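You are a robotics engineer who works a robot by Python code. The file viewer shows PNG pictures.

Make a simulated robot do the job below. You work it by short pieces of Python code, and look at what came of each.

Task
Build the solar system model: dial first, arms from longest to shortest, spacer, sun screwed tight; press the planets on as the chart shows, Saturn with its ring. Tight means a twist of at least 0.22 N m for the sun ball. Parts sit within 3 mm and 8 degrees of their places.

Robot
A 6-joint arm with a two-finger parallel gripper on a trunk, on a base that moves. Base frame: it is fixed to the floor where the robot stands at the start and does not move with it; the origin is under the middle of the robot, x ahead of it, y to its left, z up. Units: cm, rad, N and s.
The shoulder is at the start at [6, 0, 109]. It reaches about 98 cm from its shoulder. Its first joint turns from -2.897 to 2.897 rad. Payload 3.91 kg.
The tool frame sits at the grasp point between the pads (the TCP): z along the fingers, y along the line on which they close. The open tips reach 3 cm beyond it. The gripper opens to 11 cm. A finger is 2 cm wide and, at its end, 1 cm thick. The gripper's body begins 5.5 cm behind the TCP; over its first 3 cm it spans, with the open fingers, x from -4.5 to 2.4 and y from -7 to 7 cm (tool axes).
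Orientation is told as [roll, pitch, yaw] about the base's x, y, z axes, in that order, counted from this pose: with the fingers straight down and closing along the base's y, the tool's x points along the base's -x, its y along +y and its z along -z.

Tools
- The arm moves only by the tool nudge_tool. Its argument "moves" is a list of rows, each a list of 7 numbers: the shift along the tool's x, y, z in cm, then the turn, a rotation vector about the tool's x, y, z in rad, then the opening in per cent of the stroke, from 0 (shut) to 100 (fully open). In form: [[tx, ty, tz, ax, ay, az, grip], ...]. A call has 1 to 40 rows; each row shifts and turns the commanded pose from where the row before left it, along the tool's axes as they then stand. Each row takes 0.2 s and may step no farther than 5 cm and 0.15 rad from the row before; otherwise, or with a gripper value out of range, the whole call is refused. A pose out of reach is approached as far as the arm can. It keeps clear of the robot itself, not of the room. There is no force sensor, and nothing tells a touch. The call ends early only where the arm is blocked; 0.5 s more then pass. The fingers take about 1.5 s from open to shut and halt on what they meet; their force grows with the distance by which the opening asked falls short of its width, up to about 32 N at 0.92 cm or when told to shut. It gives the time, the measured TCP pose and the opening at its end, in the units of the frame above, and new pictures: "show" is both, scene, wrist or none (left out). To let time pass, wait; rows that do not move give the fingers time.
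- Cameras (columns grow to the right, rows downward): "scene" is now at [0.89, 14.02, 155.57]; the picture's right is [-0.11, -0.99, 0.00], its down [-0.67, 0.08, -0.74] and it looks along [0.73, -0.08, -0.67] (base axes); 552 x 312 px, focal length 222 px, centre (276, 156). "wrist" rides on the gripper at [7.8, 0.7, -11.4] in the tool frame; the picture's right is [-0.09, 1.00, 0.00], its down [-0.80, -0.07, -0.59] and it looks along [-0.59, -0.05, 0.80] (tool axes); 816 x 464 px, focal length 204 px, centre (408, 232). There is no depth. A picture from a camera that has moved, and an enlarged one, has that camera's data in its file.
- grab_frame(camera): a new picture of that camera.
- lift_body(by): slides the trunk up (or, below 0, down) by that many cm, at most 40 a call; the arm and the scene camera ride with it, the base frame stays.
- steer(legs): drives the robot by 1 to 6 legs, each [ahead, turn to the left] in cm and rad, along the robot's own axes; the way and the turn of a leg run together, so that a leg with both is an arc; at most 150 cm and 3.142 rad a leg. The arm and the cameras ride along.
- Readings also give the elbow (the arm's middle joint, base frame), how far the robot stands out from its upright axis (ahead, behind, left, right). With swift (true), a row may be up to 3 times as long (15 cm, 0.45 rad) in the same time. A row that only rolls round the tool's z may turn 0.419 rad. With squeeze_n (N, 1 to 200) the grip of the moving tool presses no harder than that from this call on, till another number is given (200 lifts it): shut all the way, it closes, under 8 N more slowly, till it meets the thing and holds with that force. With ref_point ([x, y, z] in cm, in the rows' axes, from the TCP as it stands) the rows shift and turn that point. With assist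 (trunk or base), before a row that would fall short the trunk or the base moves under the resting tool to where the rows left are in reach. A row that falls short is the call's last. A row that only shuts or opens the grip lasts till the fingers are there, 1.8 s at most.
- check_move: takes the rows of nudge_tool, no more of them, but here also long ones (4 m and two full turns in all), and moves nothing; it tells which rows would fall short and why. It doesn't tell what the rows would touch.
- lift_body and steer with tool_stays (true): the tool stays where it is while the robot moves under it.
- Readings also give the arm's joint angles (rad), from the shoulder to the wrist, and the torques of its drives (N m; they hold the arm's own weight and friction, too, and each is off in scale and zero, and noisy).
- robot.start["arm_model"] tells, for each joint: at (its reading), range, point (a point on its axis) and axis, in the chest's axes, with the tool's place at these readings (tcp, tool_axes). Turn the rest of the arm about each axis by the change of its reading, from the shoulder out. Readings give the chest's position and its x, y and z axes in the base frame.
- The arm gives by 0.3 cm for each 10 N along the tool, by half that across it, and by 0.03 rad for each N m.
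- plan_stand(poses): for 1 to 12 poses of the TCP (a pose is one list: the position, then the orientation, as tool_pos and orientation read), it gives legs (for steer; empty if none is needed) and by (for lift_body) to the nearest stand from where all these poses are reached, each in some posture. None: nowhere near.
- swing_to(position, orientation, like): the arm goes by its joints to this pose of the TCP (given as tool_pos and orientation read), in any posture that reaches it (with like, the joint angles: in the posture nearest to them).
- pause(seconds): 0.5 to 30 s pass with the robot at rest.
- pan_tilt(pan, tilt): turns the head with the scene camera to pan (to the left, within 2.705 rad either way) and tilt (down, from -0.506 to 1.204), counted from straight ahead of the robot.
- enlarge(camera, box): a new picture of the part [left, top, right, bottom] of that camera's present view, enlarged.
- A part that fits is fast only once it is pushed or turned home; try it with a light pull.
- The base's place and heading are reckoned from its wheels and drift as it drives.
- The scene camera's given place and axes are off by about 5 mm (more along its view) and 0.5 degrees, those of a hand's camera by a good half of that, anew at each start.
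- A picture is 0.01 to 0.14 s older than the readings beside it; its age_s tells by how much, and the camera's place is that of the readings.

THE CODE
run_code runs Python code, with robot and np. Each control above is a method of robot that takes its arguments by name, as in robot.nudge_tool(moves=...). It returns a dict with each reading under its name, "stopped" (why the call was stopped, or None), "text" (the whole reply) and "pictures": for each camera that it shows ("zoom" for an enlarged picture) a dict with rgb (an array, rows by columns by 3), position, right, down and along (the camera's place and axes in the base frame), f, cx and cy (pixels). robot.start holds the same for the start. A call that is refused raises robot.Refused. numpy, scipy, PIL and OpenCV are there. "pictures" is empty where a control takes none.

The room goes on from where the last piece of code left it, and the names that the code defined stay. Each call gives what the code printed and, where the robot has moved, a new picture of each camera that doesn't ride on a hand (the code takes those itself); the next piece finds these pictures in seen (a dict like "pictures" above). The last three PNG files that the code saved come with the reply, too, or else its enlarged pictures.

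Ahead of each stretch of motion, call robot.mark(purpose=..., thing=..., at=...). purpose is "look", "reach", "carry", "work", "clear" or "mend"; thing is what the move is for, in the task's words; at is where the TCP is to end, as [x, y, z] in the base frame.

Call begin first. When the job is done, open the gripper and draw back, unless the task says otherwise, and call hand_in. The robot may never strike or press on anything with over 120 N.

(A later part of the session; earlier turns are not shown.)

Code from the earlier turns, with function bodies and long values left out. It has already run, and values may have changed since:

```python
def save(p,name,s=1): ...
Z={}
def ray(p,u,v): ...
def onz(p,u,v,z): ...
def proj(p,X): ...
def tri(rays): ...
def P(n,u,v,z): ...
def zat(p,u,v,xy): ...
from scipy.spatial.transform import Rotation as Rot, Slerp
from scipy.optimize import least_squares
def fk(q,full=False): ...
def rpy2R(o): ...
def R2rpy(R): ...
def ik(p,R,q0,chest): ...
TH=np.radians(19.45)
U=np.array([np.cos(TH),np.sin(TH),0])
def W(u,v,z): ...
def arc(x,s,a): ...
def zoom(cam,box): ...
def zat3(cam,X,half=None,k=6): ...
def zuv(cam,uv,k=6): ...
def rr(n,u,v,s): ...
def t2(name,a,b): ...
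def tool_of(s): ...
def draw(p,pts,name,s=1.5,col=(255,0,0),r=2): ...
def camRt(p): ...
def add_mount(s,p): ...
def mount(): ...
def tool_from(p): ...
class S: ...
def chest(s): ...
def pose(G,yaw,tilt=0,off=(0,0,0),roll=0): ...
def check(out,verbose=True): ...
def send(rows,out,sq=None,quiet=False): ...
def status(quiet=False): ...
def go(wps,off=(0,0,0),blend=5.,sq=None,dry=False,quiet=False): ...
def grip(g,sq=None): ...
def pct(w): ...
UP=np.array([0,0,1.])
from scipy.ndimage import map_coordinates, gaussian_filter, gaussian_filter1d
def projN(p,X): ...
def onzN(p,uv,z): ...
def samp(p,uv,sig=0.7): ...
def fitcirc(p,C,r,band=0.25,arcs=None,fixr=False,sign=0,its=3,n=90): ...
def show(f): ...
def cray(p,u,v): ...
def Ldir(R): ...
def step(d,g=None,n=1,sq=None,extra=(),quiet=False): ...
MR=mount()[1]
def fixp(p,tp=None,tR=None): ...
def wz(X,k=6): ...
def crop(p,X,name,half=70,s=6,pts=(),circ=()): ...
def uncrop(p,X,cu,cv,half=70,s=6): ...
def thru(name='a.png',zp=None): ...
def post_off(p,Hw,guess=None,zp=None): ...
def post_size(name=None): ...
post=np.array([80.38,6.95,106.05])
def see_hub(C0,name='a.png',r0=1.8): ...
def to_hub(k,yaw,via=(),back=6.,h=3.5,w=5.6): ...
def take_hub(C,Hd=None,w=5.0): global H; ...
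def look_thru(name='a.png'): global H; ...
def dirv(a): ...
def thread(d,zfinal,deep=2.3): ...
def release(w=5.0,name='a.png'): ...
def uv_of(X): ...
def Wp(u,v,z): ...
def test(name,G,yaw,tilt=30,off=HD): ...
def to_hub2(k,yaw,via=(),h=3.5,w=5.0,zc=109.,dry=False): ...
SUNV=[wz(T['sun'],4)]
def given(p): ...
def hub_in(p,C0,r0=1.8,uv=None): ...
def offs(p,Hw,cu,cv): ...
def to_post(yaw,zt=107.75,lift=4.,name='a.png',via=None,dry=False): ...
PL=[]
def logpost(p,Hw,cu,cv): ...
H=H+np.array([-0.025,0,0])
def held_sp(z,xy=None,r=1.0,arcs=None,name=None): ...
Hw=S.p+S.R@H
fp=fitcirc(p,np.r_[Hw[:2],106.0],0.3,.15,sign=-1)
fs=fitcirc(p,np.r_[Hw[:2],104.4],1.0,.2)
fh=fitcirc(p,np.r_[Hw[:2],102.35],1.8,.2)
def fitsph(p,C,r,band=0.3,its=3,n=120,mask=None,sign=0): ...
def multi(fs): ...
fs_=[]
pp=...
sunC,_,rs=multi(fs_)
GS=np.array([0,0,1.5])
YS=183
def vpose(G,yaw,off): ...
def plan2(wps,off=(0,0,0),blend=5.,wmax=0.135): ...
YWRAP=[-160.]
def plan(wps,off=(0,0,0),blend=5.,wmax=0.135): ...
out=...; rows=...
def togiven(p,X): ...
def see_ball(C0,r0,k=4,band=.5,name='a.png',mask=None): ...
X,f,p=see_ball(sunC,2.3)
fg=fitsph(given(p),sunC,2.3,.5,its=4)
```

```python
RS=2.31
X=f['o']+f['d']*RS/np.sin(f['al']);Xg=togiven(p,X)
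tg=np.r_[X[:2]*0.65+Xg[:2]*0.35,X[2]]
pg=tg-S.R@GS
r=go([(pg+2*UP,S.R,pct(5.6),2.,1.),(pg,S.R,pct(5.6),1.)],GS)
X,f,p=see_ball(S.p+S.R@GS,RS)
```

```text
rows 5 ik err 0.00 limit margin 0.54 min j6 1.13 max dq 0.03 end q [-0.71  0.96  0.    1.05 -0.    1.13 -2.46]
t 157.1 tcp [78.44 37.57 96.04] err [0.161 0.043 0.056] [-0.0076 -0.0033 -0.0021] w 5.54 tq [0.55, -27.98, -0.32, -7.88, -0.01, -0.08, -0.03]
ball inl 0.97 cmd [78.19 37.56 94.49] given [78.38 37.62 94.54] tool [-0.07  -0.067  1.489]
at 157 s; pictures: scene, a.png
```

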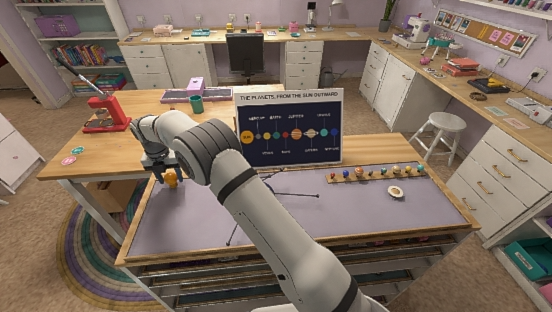

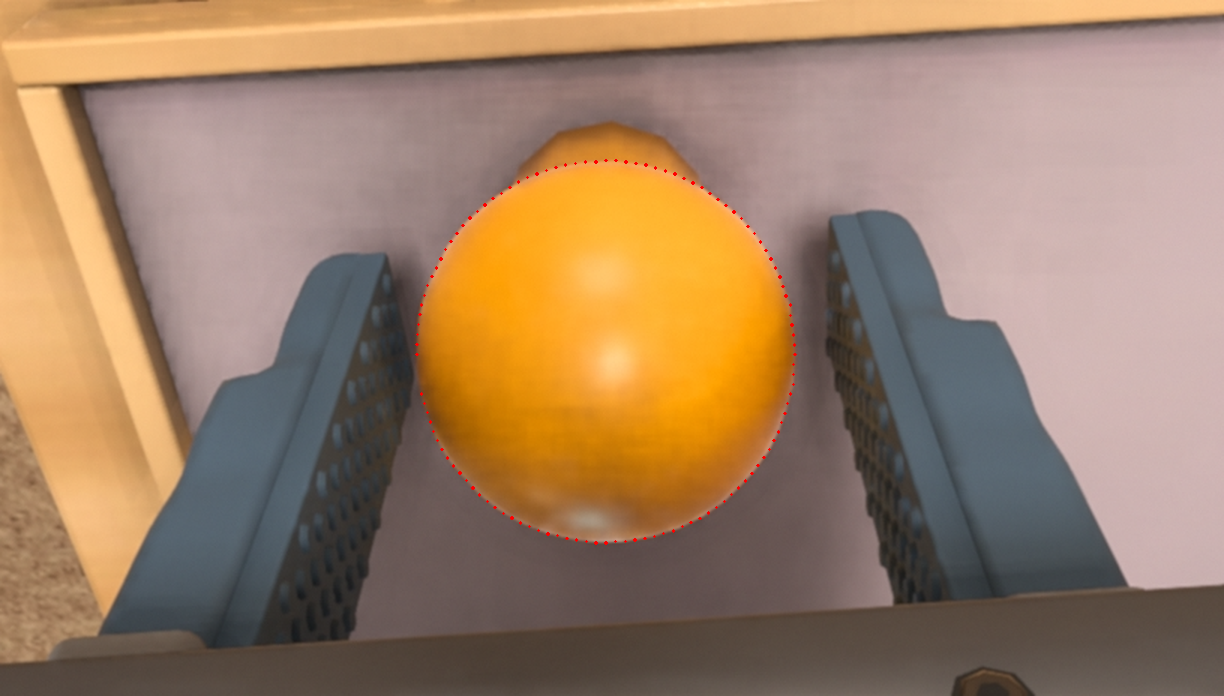

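```python
r=grip(0)
X,f,p=see_ball(S.p+S.R@GS,RS,name='c.png');HS=S.R.T@(X-S.p)
assert 4.0<r['width']<4.8
post=np.array([80.44,7.03,106.0])
robot.mark(purpose='carry',thing='sun ball',at=(np.r_[post[:2],109.5]-S.R@HS).tolist())
R=S.R;tg=np.r_[post[:2],113.8]
r=go([(S.p+7*UP,R,0,2.5,4.),(Wp(2,9,115.3)-R@HS,R,0,4.3,5.),(tg+1.2*UP-R@HS,R,0,2.8,1.),(tg-R@HS,R,0,1.)],HS)
X,f,p=see_ball(S.p+S.R@HS,RS,name='c.png');HS=S.R.T@(X-S.p)
pp=wz(np.r_[post[:2],105],6);draw(pp,[post],'a.png',r=1.5)
Z['s10']=zuv('scene',(250,160),5);save(Z['s10'],'b.png',2)
```

```text
t 158.2 tcp [78.53 37.6  96.25] err [0.245 0.077 0.274] [-0.0018 -0.003  -0.0018] w 4.38 tq [0.32, -25.97, -0.38, -7.23, 0.01, -0.1, -0.03]
ball inl 0.97 cmd [78.18 37.49 94.37] given [78.45 37.59 94.65] tool [-0.107 -0.001  1.607]
rows 15 ik err 0.00 limit margin 0.19 min j6 1.15 max dq 0.12 end q [-0.35  0.21  0.    1.78 -0.    1.16 -2.82]
t 161.5 tcp [ 80.6    7.21 115.51] err [0.061 0.143 0.102] [-0.003  -0.0039 -0.0009] w 4.38 tq [0.08, -14.75, -0.33, -8.48, -0.04, -0.09, -0.01]
ball inl 0.84 cmd [ 80.44   7.03 113.8 ] given [ 80.53   7.19 113.9 ] tool [-0.107  0.     1.61 ]
at 161 s; pictures: scene, c.png, a.png, b.png
```

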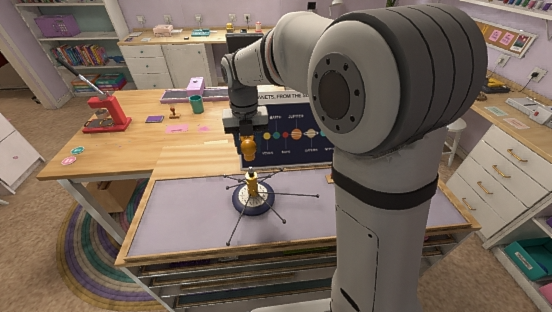

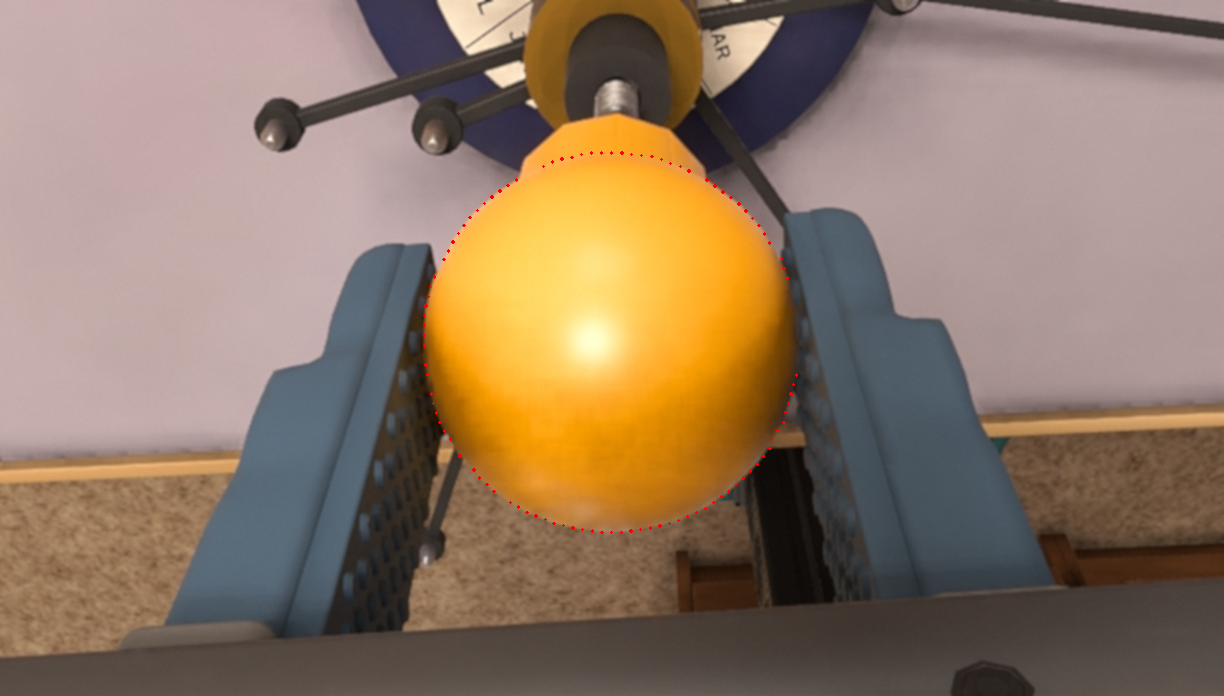

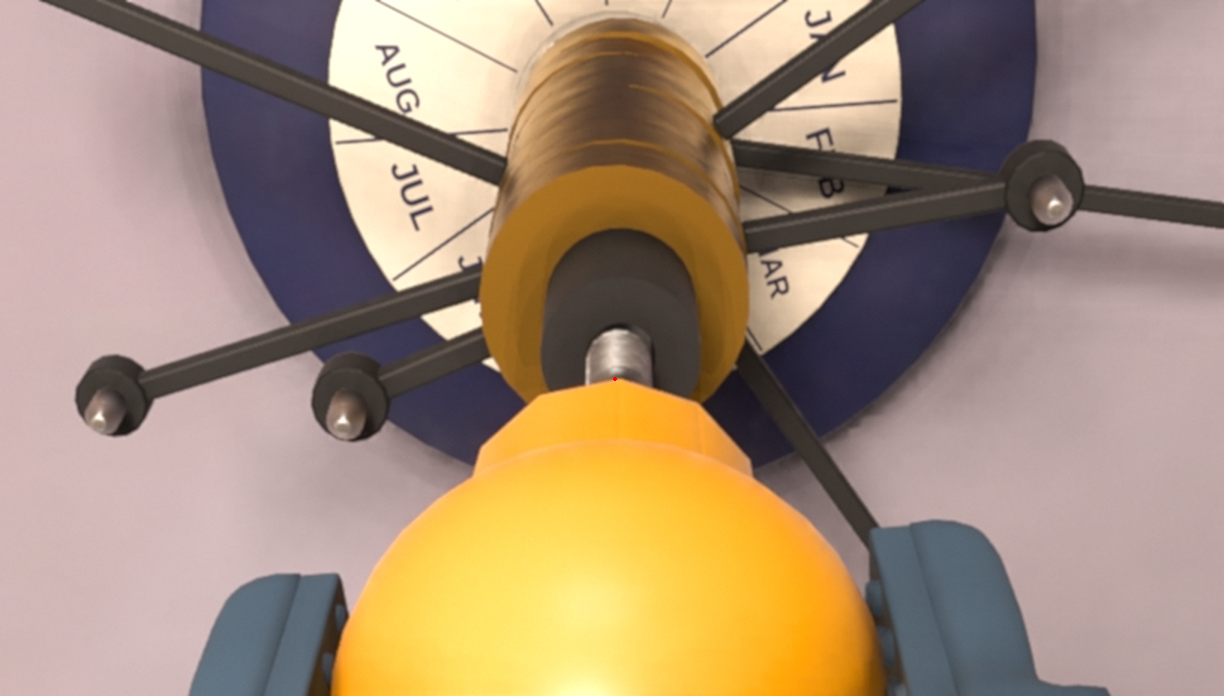

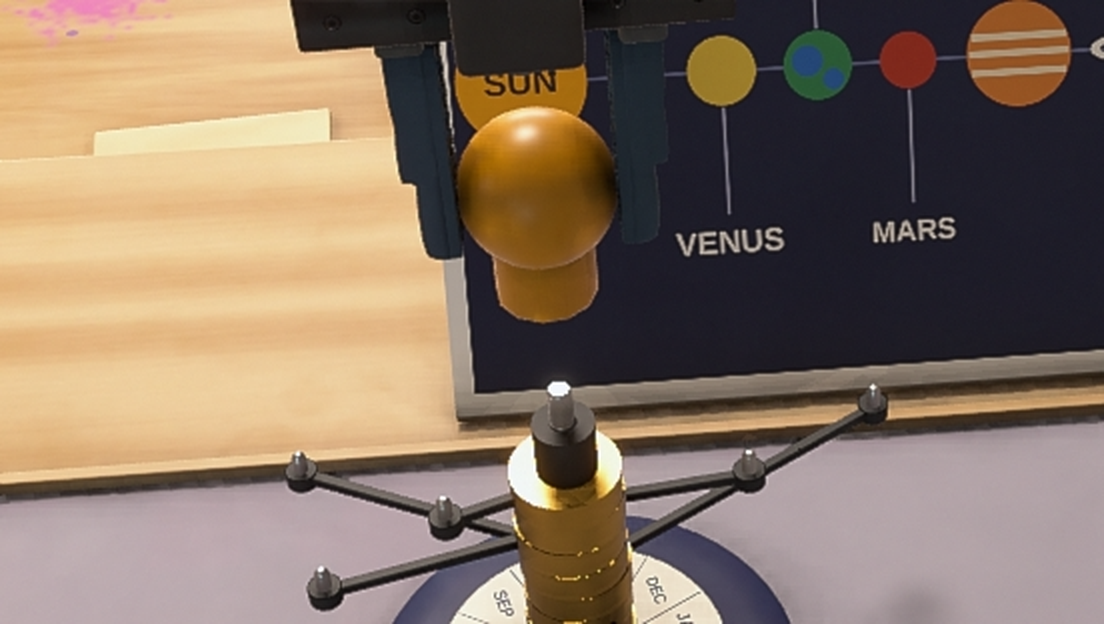

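```python
def circ3(p,C,r,band=.2,arcs=None,sign=0):
    f=fitcirc(p,C,r,band,arcs=arcs,sign=sign);X=p['position']+(f['C']-p['position'])*r/f['r'];return X,f
a0=np.degrees(np.arctan2(S.R[1,0],S.R[0,0]))   # direction toward the camera
Xh,fh=circ3(pp,np.r_[post[:2],102.35],1.8,.2,arcs=[(a0-125,a0+125)]);print('hub',Xh.round(3),show(fh))
Xs,fs=circ3(pp,np.r_[post[:2],102.35],1.0,.15,arcs=[(a0-85,a0+85)]);print('spacer foot',Xs.round(3),show(fs))
Xs2,fs2=circ3(pp,np.r_[post[:2],104.35],1.0,.15,arcs=[(a0-110,a0+110)]);print('spacer top',Xs2.round(3),show(fs2))
pd_=wz(np.r_[post[:2],96],4);Xd,fd=circ3(pd_,np.r_[post[:2],92.8],5.016,.3,sign=-1);print('dial',Xd.round(3),show(fd))
Xp,fp=circ3(pp,np.r_[post[:2],104.35],.42,.12,arcs=[(a0-90,a0+90)],sign=-1);print('post foot',Xp.round(3),show(fp))
draw(pp,np.vstack([fh['pts'],fs['pts'],fs2['pts'],fp['pts']]),'a.png',r=1.2)
sp=Z['s10'];fsun=fitsph(sp,onz(sp,537/2,187/2,113.8),2.31,.3)
def sideoff(sp,uvA,zA,uvB,zB):
    A=onz(sp,*uvA,zA);B=onz(sp,*uvB,zB);dh=A-sp['position'];dh[2]=0;dh/=np.linalg.norm(dh);n=np.array([-dh[1],dh[0],0]);return (B-A)@n,(B-A)@dh,n,dh
uvs=projN(sp,fsun['o']+fsun['d']);print(uvs*2,fsun['inl'],sideoff(sp,uvs,113.8,(559/2,389/2),106.0))
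print('sun axis',(S.p+S.R@HS).round(3))
```

```text
hub [ 80.527   7.09  103.117] C [ 80.284   7.018 102.35 ] r 1.858 inl 0.40 rms 0.017
spacer foot [79.198  6.744 97.918] C [ 80.551   7.138 102.35 ] r 0.847 inl 0.47 rms 0.009
spacer top [ 80.225   6.89  102.727] C [ 80.75    7.053 104.35 ] r 0.933 inl 0.87 rms 0.006
dial [80.107  6.97  92.907] C [80.082  6.963 92.8  ] r 5.032 inl 0.82 rms 0.013
post foot [ 79.788   6.951 102.5  ] C [ 80.415   7.13  104.35 ] r 0.388 inl 0.51 rms 0.011
[537.6410301  188.21922205] 0.9083333333333333 (np.float64(0.016170226204198314), np.float64(-0.4648724078903157), array([-0.4028212 ,  0.91527869,  0.        ]), array([0.91527869, 0.4028212 , 0.        ]))
sun axis [ 80.44    7.029 113.796]
at 161 s; pictures: a.png
```

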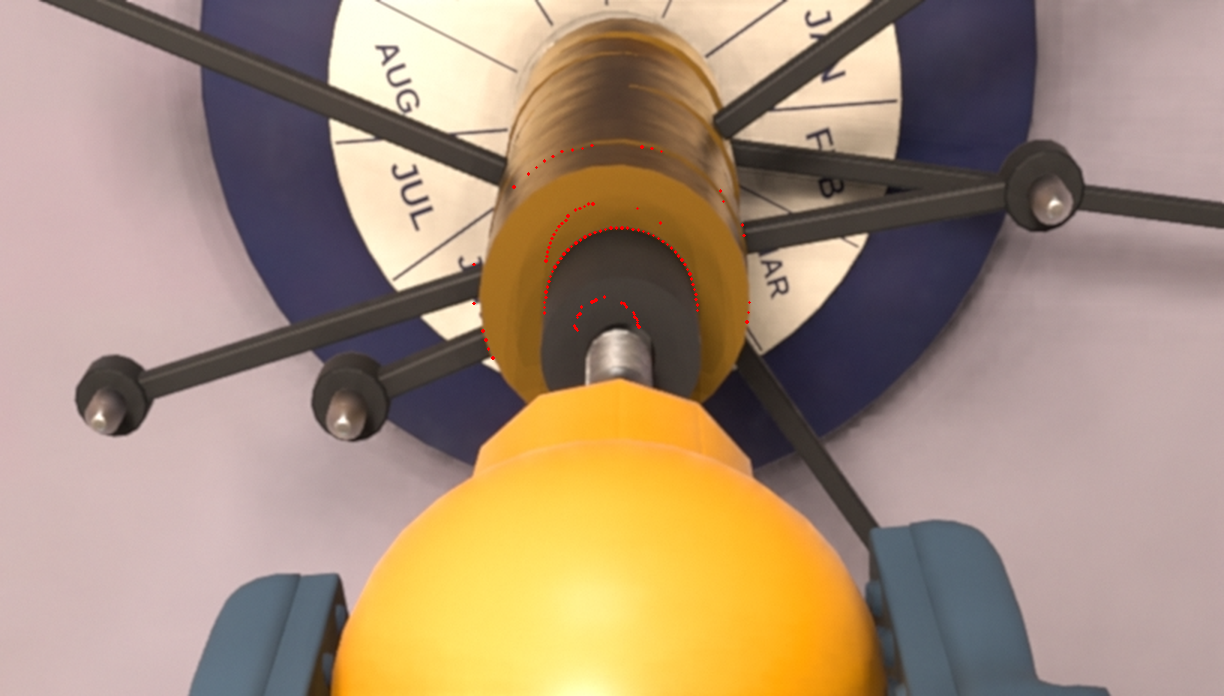

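```python
c0=[80.1,6.96]
Xh,fh=circ3(pp,np.r_[c0,102.35],1.8,.15,arcs=[(a0-125,a0+125)]);print('hub',Xh.round(3),show(fh))
Xs,fs=circ3(pp,np.r_[c0,102.35],1.0,.15,arcs=[(a0-85,a0+85)]);print('spacer foot',Xs.round(3),show(fs))
Xs2,fs2=circ3(pp,np.r_[c0,104.35],1.0,.12,arcs=[(a0-110,a0+110)]);print('spacer top',Xs2.round(3),show(fs2))
Xp,fp=circ3(pp,np.r_[c0,104.35],.40,.12,arcs=[(a0-90,a0+90)],sign=-1);print('post foot',Xp.round(3),show(fp))
draw(pp,np.vstack([fh['pts'],fs['pts'],fs2['pts'],fp['pts']]),'a.png',r=1.2)
print('given frame hub',togiven(pp,Xh),'sun',togiven(pp,S.p+S.R@HS))
print(S.st['tool_pos'],S.p)
```

```text
hub [ 80.146   6.946 102.587] C [ 80.069   6.922 102.35 ] r 1.818 inl 0.84 rms 0.008
spacer foot [ 80.147   6.867 102.44 ] C [ 80.118   6.858 102.35 ] r 1.004 inl 1.00 rms 0.004
spacer top [ 80.174   6.867 104.5  ] C [ 80.121   6.851 104.35 ] r 1.007 inl 0.82 rms 0.009
post foot [ 80.098   6.878 104.431] C [ 80.069   6.869 104.35 ] r 0.401 inl 1.00 rms 0.006
given frame hub [ 80.2783229    7.07095369 102.68780415] sun [ 80.52808859   7.19389735 113.89805702]
[80.53, 7.13, 115.44] [ 80.53924335   7.07029289 115.40653916]
at 161 s; pictures: a.png
```

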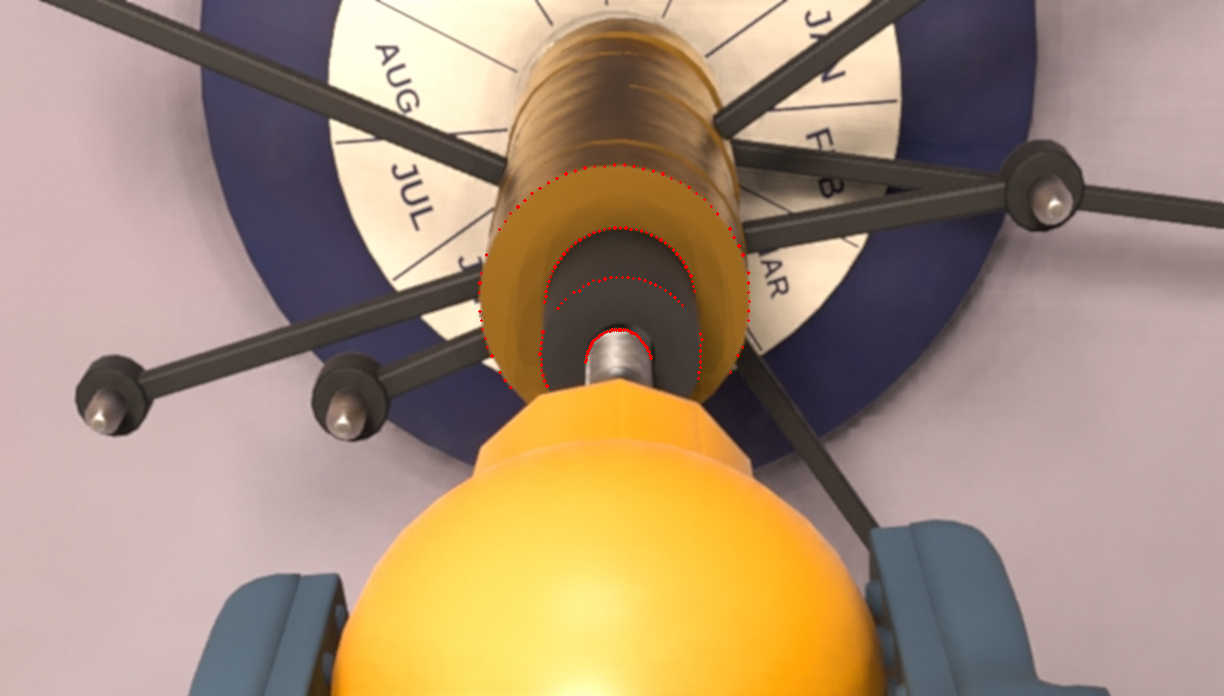

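```python
X0=S.p+S.R@HS
tg=np.r_[X0[:2]+np.array([-0.27,-0.115]),110.3]
r=go([(tg+1.5*UP-S.R@HS,S.R,0,1.5,.5),(tg-S.R@HS,S.R,0,.8)],HS)
def stack_axis(name='a.png',c0=None,k=4):
    X0=S.p+S.R@HS if c0 is None else c0;a0=np.degrees(np.arctan2(S.R[1,0],S.R[0,0]))
    pd_=wz(np.r_[X0[:2],97.5],k)
    Xd,fd=circ3(pd_,np.r_[X0[:2],92.9],5.016,.35,sign=-1,arcs=[(a0-120,a0+120)]);print('dial',Xd.round(3),show(fd))
    Xh,fh=circ3(pd_,np.r_[fd['C'][:2]+0.03*U[:2],102.45],1.8,.12,arcs=[(a0-75,a0+75)]);print('hub',Xh.round(3),show(fh))
    print('sun',X0.round(3));draw(pd_,np.vstack([fd['pts'],fh['pts']]),name,r=1.2);return Xd,Xh,fd,fh
Xd,Xh,fd,fh=stack_axis()
Z['s10']=sp=zuv('scene',(250,163),6);save(sp,'b.png',2)
```

```text
rows 5 ik err 0.00 limit margin 0.19 min j6 1.06 max dq 0.03 end q [-0.35  0.23  0.    1.85 -0.    1.06 -2.81]
t 163.0 tcp [ 80.22   7.08 111.92] err [-0.047  0.122  0.007] [-0.0037 -0.0017 -0.0025] w 4.38 tq [0.77, -14.81, -0.26, -8.53, -0.02, 0.04, -0.08]
dial [80.143  6.874 92.733] C [80.185  6.886 92.9  ] r 4.989 inl 0.92 rms 0.008
hub [ 80.185   6.854 102.429] C [ 80.193   6.856 102.45 ] r 1.798 inl 0.95 rms 0.010
sun [ 80.17    6.914 110.3  ]
at 163 s; pictures: scene, a.png, b.png
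```

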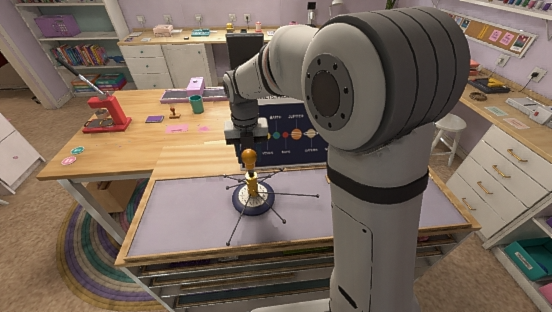

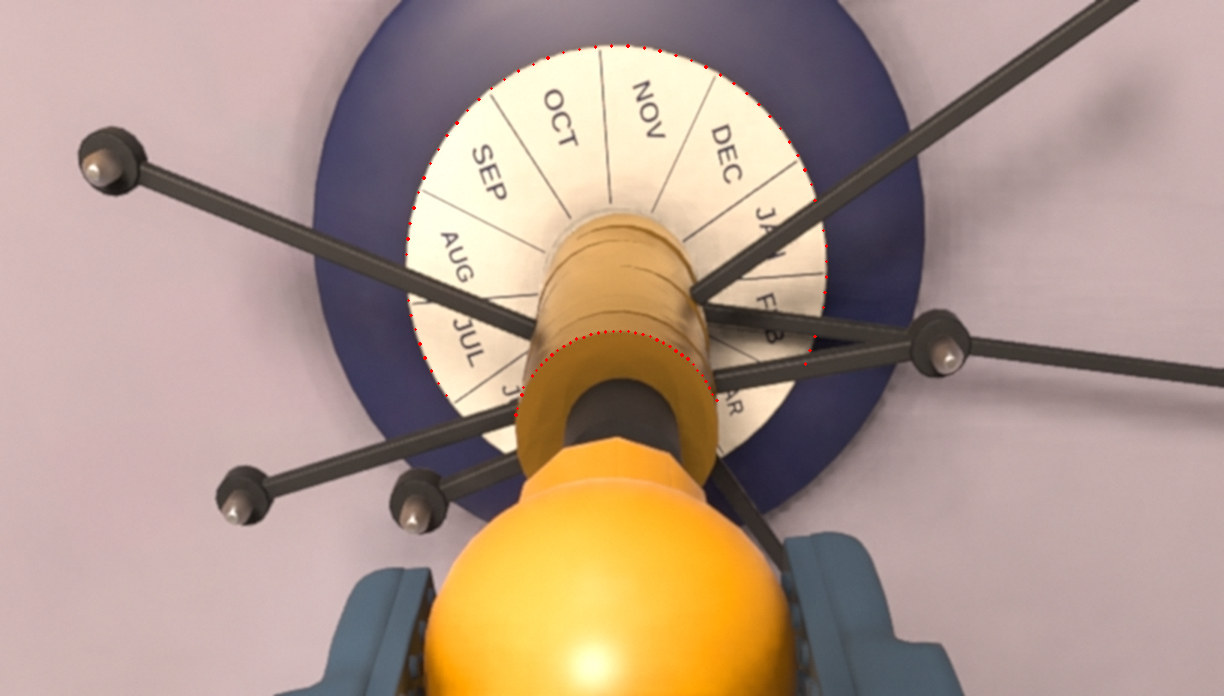

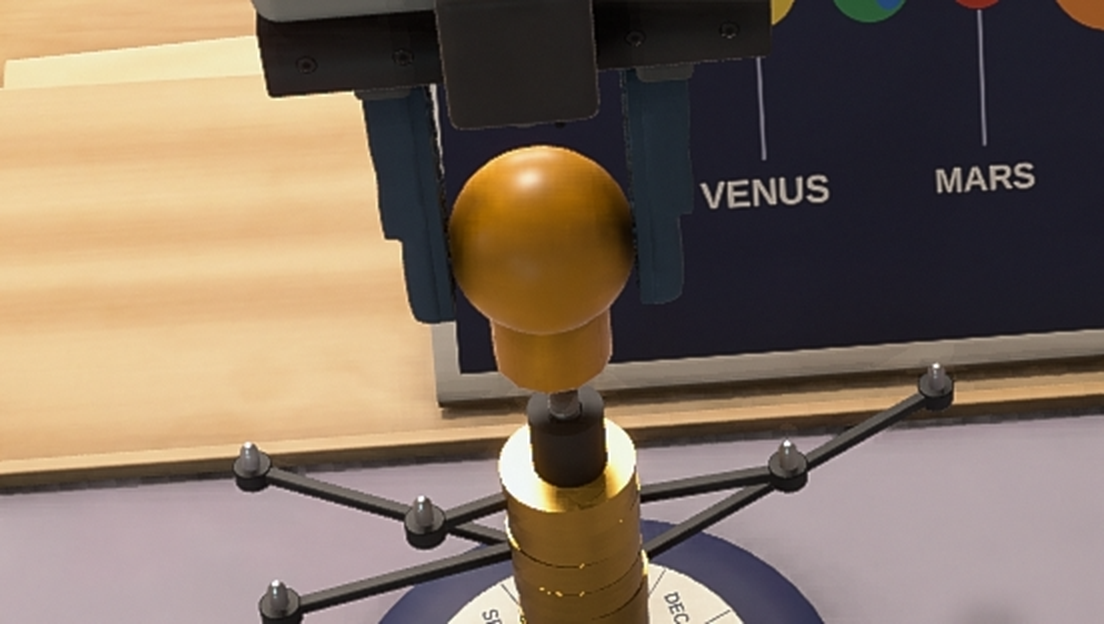

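```python
robot.mark(purpose='work',thing='sun ball',at=(S.p-2.2*UP).tolist())
r=step(np.array([0.03,-0.045,-0.8]),n=3)
X,f,p=see_ball(S.p+S.R@HS,RS,name=None)
Xd,Xh,fd,fh=stack_axis()
Z['s10']=sp=zuv('scene',(250,163),6);save(sp,'b.png',2)
```

```text
t 163.9 tcp [ 80.25   7.14 111.12] err [-0.05   0.227  0.01 ] [-0.0026 -0.0035 -0.0037] w 4.38 tq [-0.16, -15.49, -0.08, -8.76, 0.02, -0.04, 0.01]
ball inl 0.83 cmd [ 80.2    6.87 109.49] given [ 80.18   7.12 109.5 ] tool [-0.105 -0.003  1.617]
dial [80.17   6.908 92.807] C [80.194  6.915 92.9  ] r 5.000 inl 0.92 rms 0.007
hub [ 80.234   6.877 102.619] C [ 80.17    6.858 102.45 ] r 1.815 inl 0.89 rms 0.008
sun [ 80.2     6.869 109.5  ]
at 164 s; pictures: scene, a.png, b.png
```

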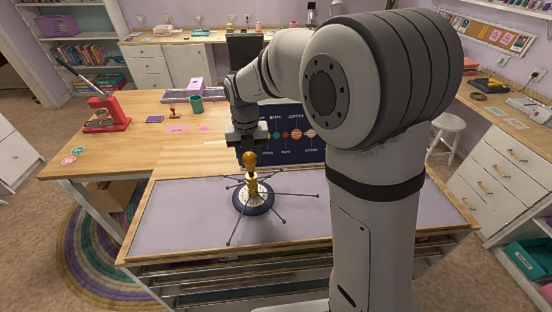

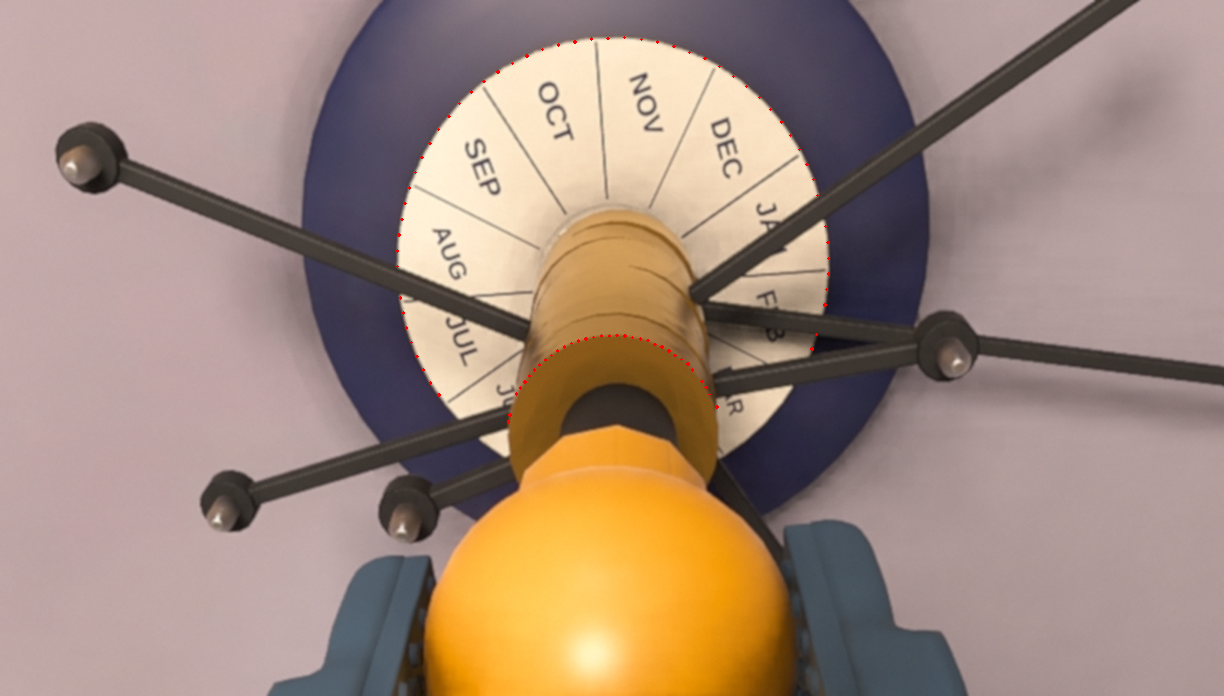

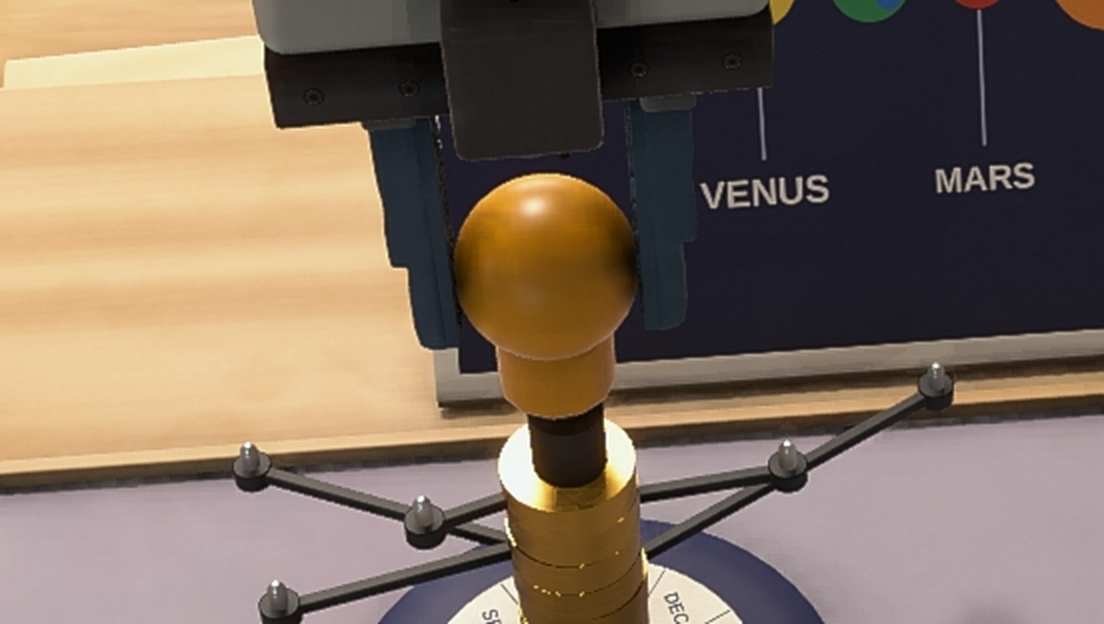

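```python
r=step(np.array([0,0,-0.4]),n=2)
X,f,p=see_ball(S.p+S.R@HS,RS,name=None)
Xd,Xh,fd,fh=stack_axis()
```

```text
t 164.6 tcp [ 80.32   7.15 110.79] err [0.017 0.24  0.08 ] [-0.0044 -0.004  -0.003 ] w 4.38 tq [0.24, -15.22, -0.29, -7.91, 0.06, -0.14, -0.04]
ball inl 0.82 cmd [ 80.2    6.87 109.09] given [ 80.24   7.13 109.18] tool [-0.106 -0.002  1.616]
dial [80.139  6.897 92.728] C [80.183  6.91  92.9  ] r 4.987 inl 0.93 rms 0.010
hub [ 80.218   6.877 102.554] C [ 80.177   6.865 102.45 ] r 1.810 inl 0.92 rms 0.008
sun [ 80.2     6.869 109.1  ]
at 165 s; pictures: scene, a.png
```

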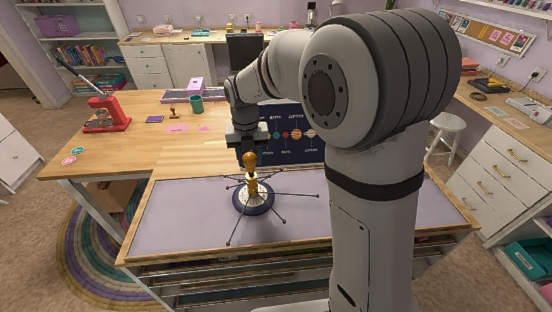

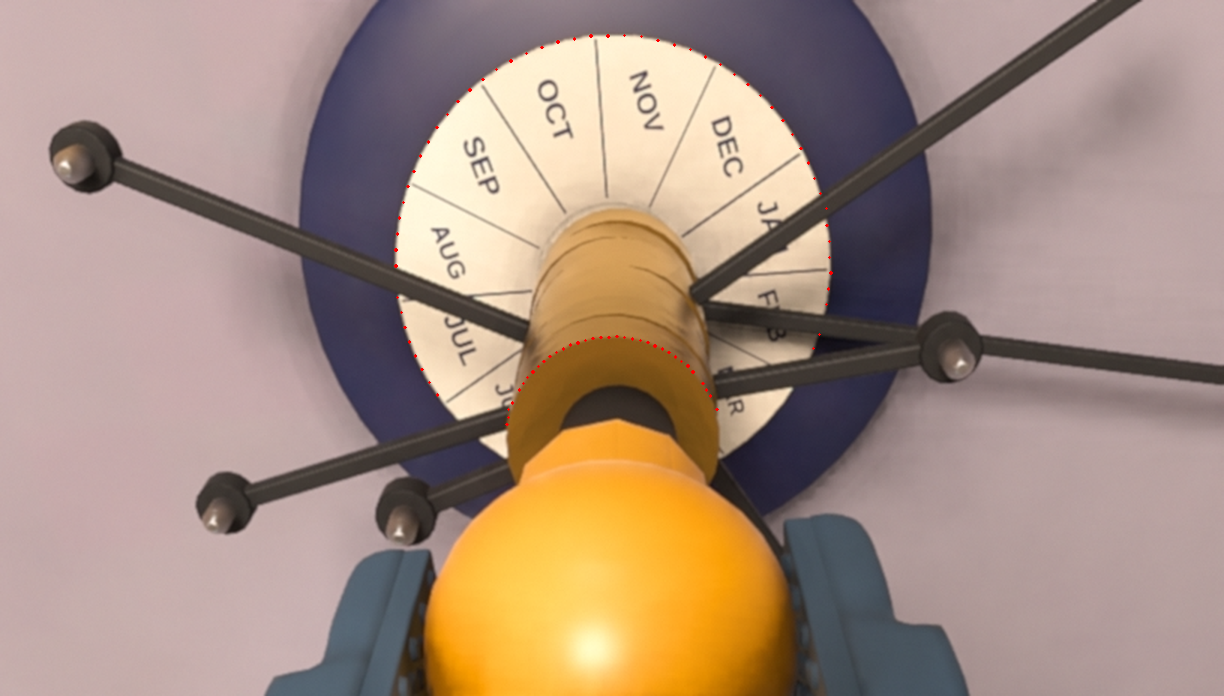

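```python
r=step(np.array([0,0,-0.4]),n=2)
X,f,p=see_ball(S.p+S.R@HS,RS,name=None)
Xd,Xh,fd,fh=stack_axis()
Z['s10']=sp=zuv('scene',(250,163),6);save(sp,'b.png',2)
```

```text
t 165.2 tcp [ 80.35   7.1  110.41] err [0.046 0.187 0.096] [-0.0005 -0.0046 -0.002 ] w 4.38 tq [-0.68, -15.98, -0.39, -7.6, 0.27, 0.07, 0.02]
ball inl 0.83 cmd [ 80.2    6.87 108.69] given [ 80.28   7.08 108.79] tool [-0.105  0.     1.62 ]
dial [80.14   6.94  92.726] C [80.186  6.954 92.9  ] r 4.986 inl 0.93 rms 0.008
hub [ 80.228   6.938 102.599] C [ 80.169   6.921 102.45 ] r 1.814 inl 0.87 rms 0.009
sun [ 80.2     6.869 108.7  ]
at 165 s; pictures: scene, a.png, b.png
```

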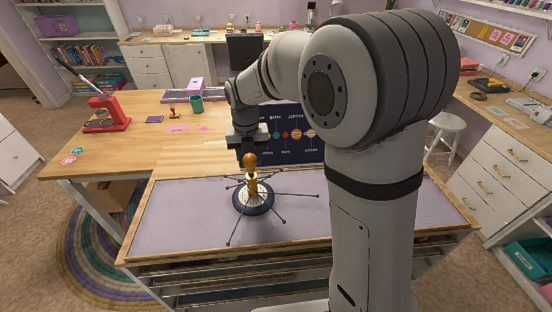

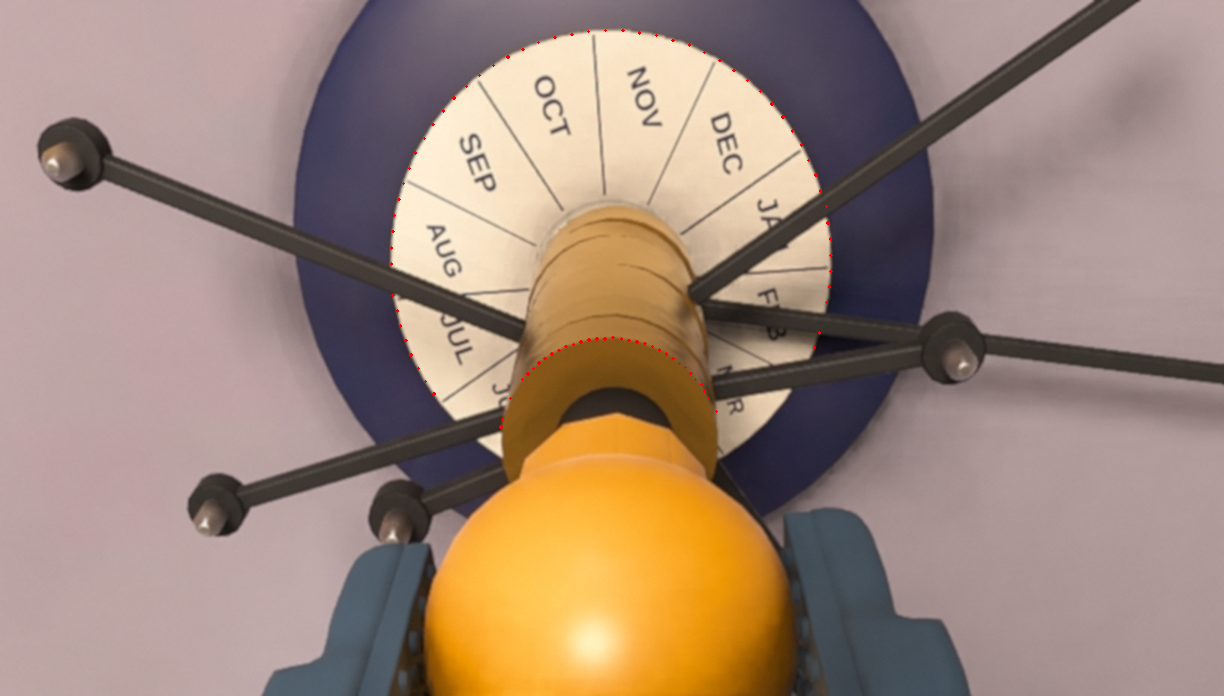

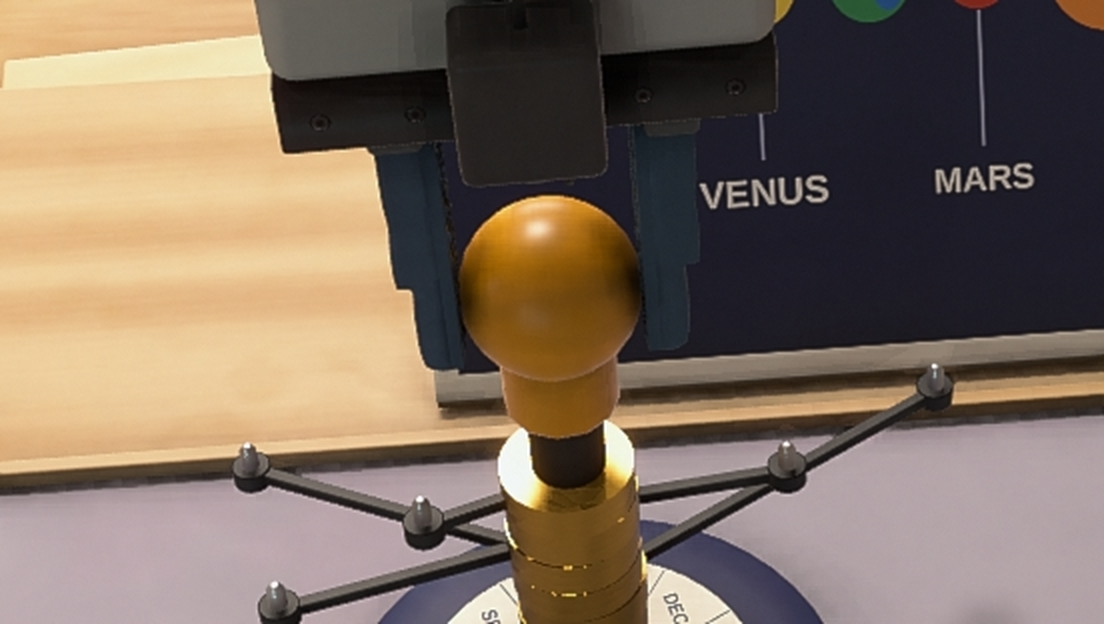

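```python
r=step(np.array([0,0,-0.35]),n=2)
X,f,p=see_ball(S.p+S.R@HS,RS,name=None)
Xd,Xh,fd,fh=stack_axis()
Z['s10']=sp=zuv('scene',(250,163),6);save(sp,'b.png',2)
```

```text
t 165.8 tcp [ 80.34   7.1  110.4 ] err [0.037 0.186 0.435] [ 0.0005 -0.0056 -0.0018] w 4.38 tq [-0.15, -10.03, -0.38, -4.93, 0.06, -0.08, 0.01]
ball inl 0.83 cmd [ 80.2    6.87 108.34] given [ 80.27   7.09 108.78] tool [-0.104 -0.001  1.617]
dial [80.116  6.932 92.379] C [80.254  6.972 92.9  ] r 4.926 inl 0.95 rms 0.010
hub [ 80.184   6.928 102.123] C [ 80.313   6.966 102.45 ] r 1.769 inl 0.84 rms 0.008
sun [ 80.2     6.869 108.35 ]
at 166 s; pictures: scene, a.png, b.png
```

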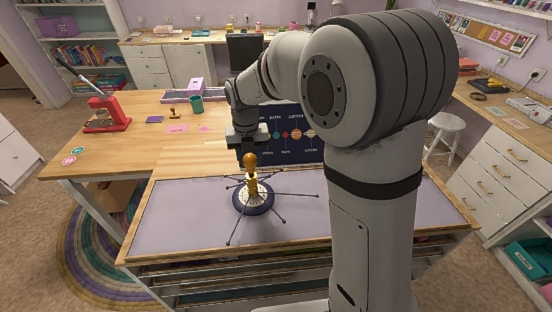

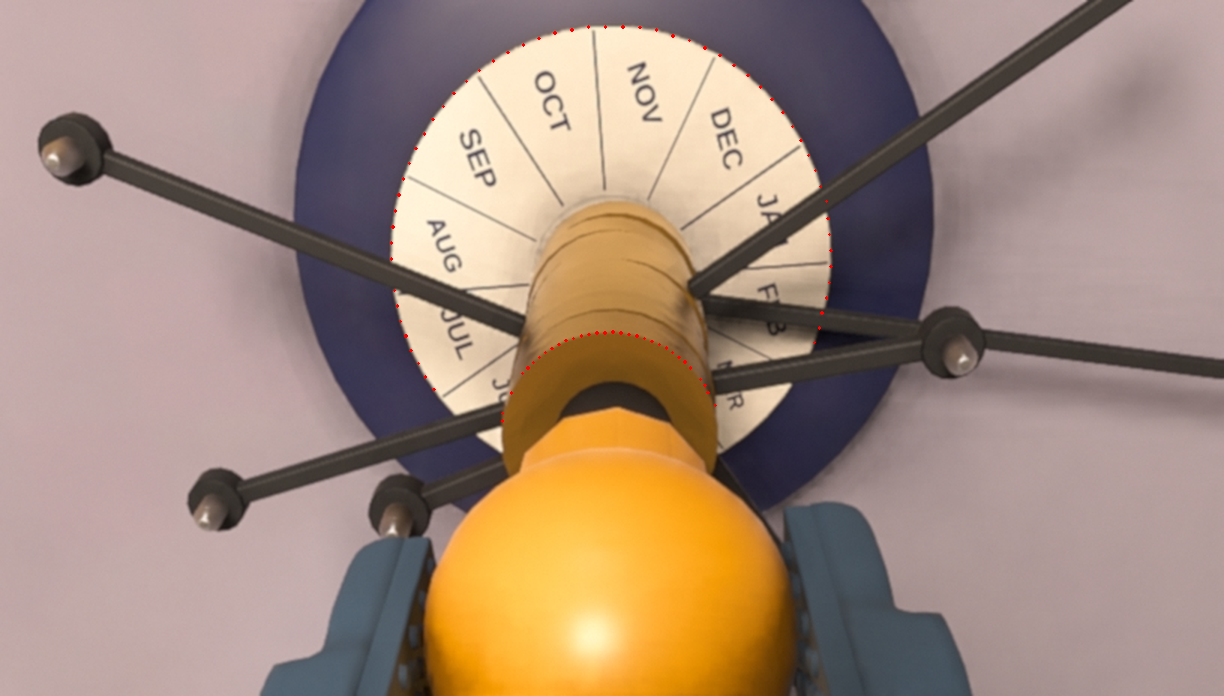

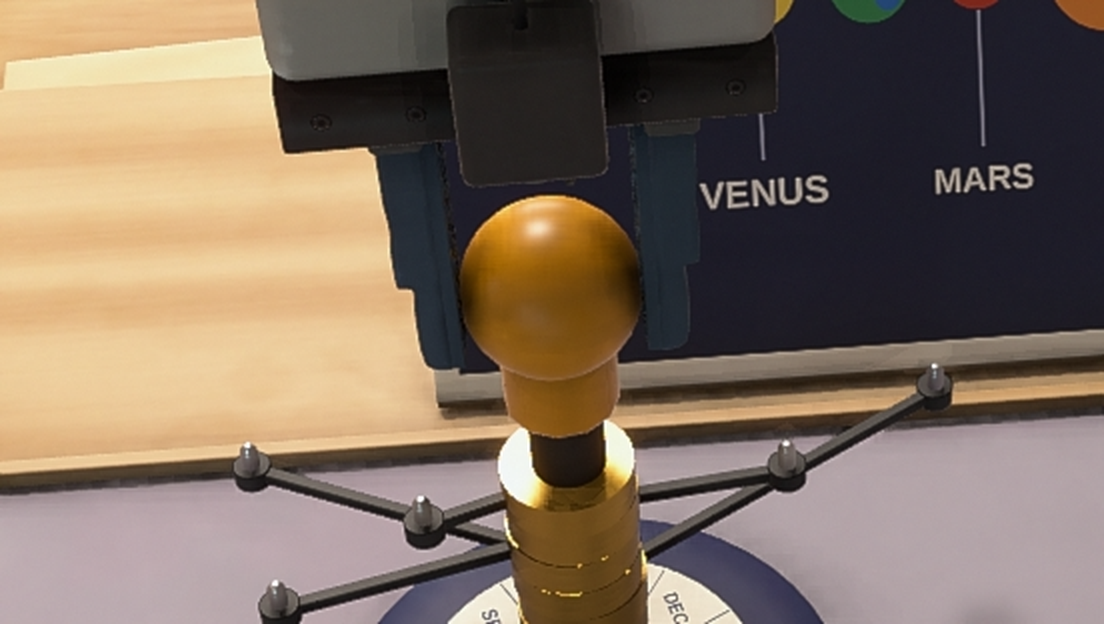

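```python
def roll(a,dz=0.,g=None,rate=0.4,sq=None,pre=(),post_=(),quiet=False):
    g=S.g if g is None else g
    n=int(np.ceil(abs(a)/rate));rows=[[0,0,0,0,0,0,float(x)] for x in pre]
    if abs(dz)>0: rows.append([0,0,float(dz),0,0,0,float(g)])
    rows+=[[0,0,0,0,0,float(a/n),float(g)] for i in range(n)]+[[0,0,0,0,0,0,float(x)] for x in post_]
    return send(rows,[(S.p+S.R[:,2]*dz,S.R@Rot.from_rotvec([0,0,a]).as_matrix())],sq,quiet)
SCR=[]
def screw_state(name=None):
    sp=zuv('scene',(250,163),6)
    X0=S.p+S.R@HS;p=wz(X0,4);f=fitsph(p,X0,RS,.3);X=f['o']+f['d']*RS/np.sin(f['al']);T_=S.R.T@(X-S.p)
    a0=np.degrees(np.arctan2(S.R[1,0],S.R[0,0]));pd_=wz(np.r_[X0[:2],97.5],4)
    Xd,fd=circ3(pd_,np.r_[X0[:2],92.9-(S.mp-S.p)[2]],5.0,.4,sign=-1,arcs=[(a0-120,a0+120)])
    print('j7 %.2f tq7 %.2f'%(S.st['joint angles'][6],S.st['joint torques'][6]),'ball in tool',T_.round(2),'dial in tool',(S.R.T@(Xd-S.p)).round(2),'inl %.2f'%fd['inl'],'sun above dial %.2f'%(X[2]-Xd[2]),'given z %.2f'%togiven(p,X)[2])
    SCR.append((p,f,pd_,fd,sp))
    if name: save(sp,'b.png',2);draw(pd_,fd['pts'],name,s=1,r=1)
screw_state()
r=roll(2.1,rate=0.35)
screw_state('a.png')
```

```text
j7 -2.81 tq7 0.01 ball in tool [-0.1  -0.    1.62] dial in tool [-0.14 -0.09 17.49] inl 0.93 sun above dial 15.87 given z 108.78
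t 167.6 tcp [ 80.47   7.22 110.46] err [0.168 0.306 0.501] [-0.0005  0.0011  0.0038] w 4.38 tq [0.94, -11.7, -0.34, -4.57, -0.01, 0.46, -0.01]
j7 -0.72 tq7 -0.01 ball in tool [-0.12 -0.01  1.65] dial in tool [-0.15  0.04 17.46] inl 0.92 sun above dial 15.81 given z 108.82
at 168 s; pictures: scene, b.png, a.png
```

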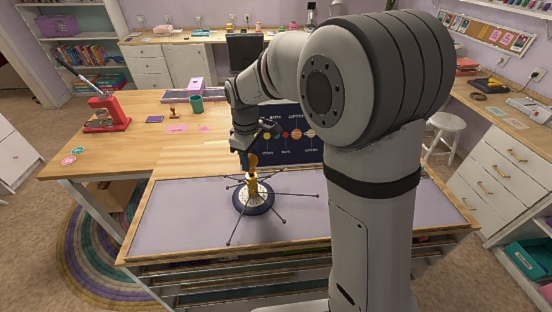

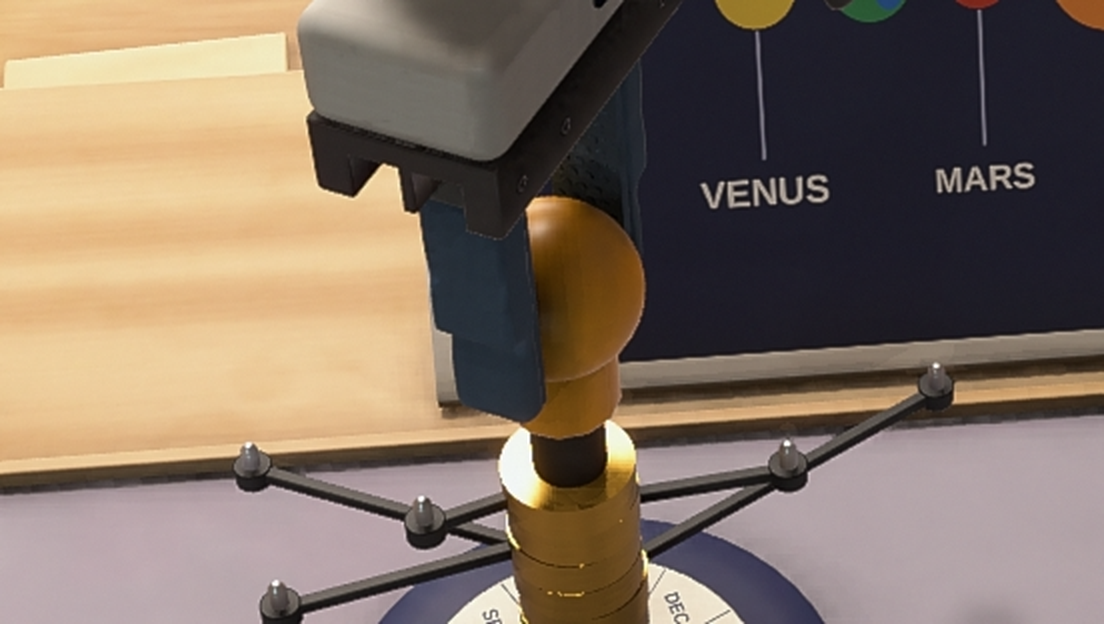

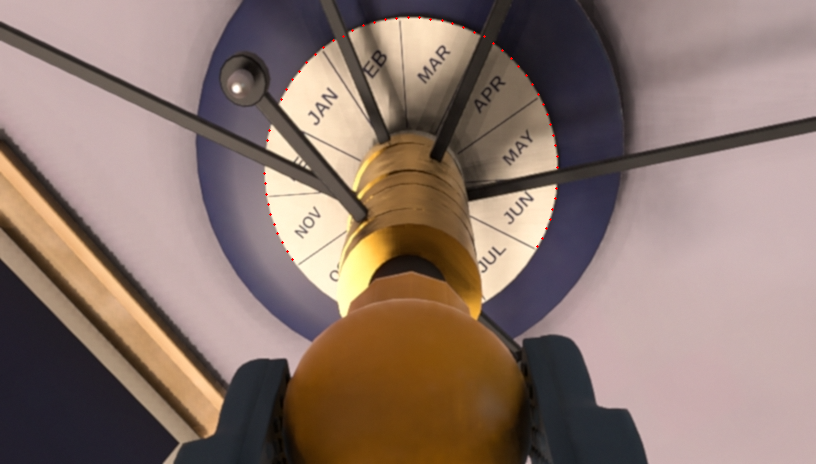

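```python
r=roll(1.8,rate=0.37)
screw_state()
assert abs(r['joint torques'][6])<0.15
r=roll(1.8,rate=0.37)
screw_state('a.png')
```

```text
t 169.0 tcp [ 80.58   7.1  110.37] err [0.285 0.191 0.407] [ 0.0011 -0.006   0.0036] w 4.38 tq [-1.01, -12.36, -0.46, -3.62, 0.44, 0.74, -0.04]
j7 1.09 tq7 -0.04 ball in tool [-0.11  0.    1.62] dial in tool [ 0.08  0.01 17.44] inl 0.95 sun above dial 15.82 given z 108.75
t 170.4 tcp [ 80.3    7.   110.31] err [0.004 0.091 0.348] [-0.0021 -0.0025  0.0025] w 4.38 tq [-1.03, -13.34, -0.1, -6.45, 0.29, -0.39, -0.05]
j7 2.89 tq7 -0.05 ball in tool [-0.11 -0.    1.63] dial in tool [-0.03 -0.09 17.38] inl 0.93 sun above dial 15.75 given z 108.68
at 170 s; pictures: scene, b.png, a.png
```

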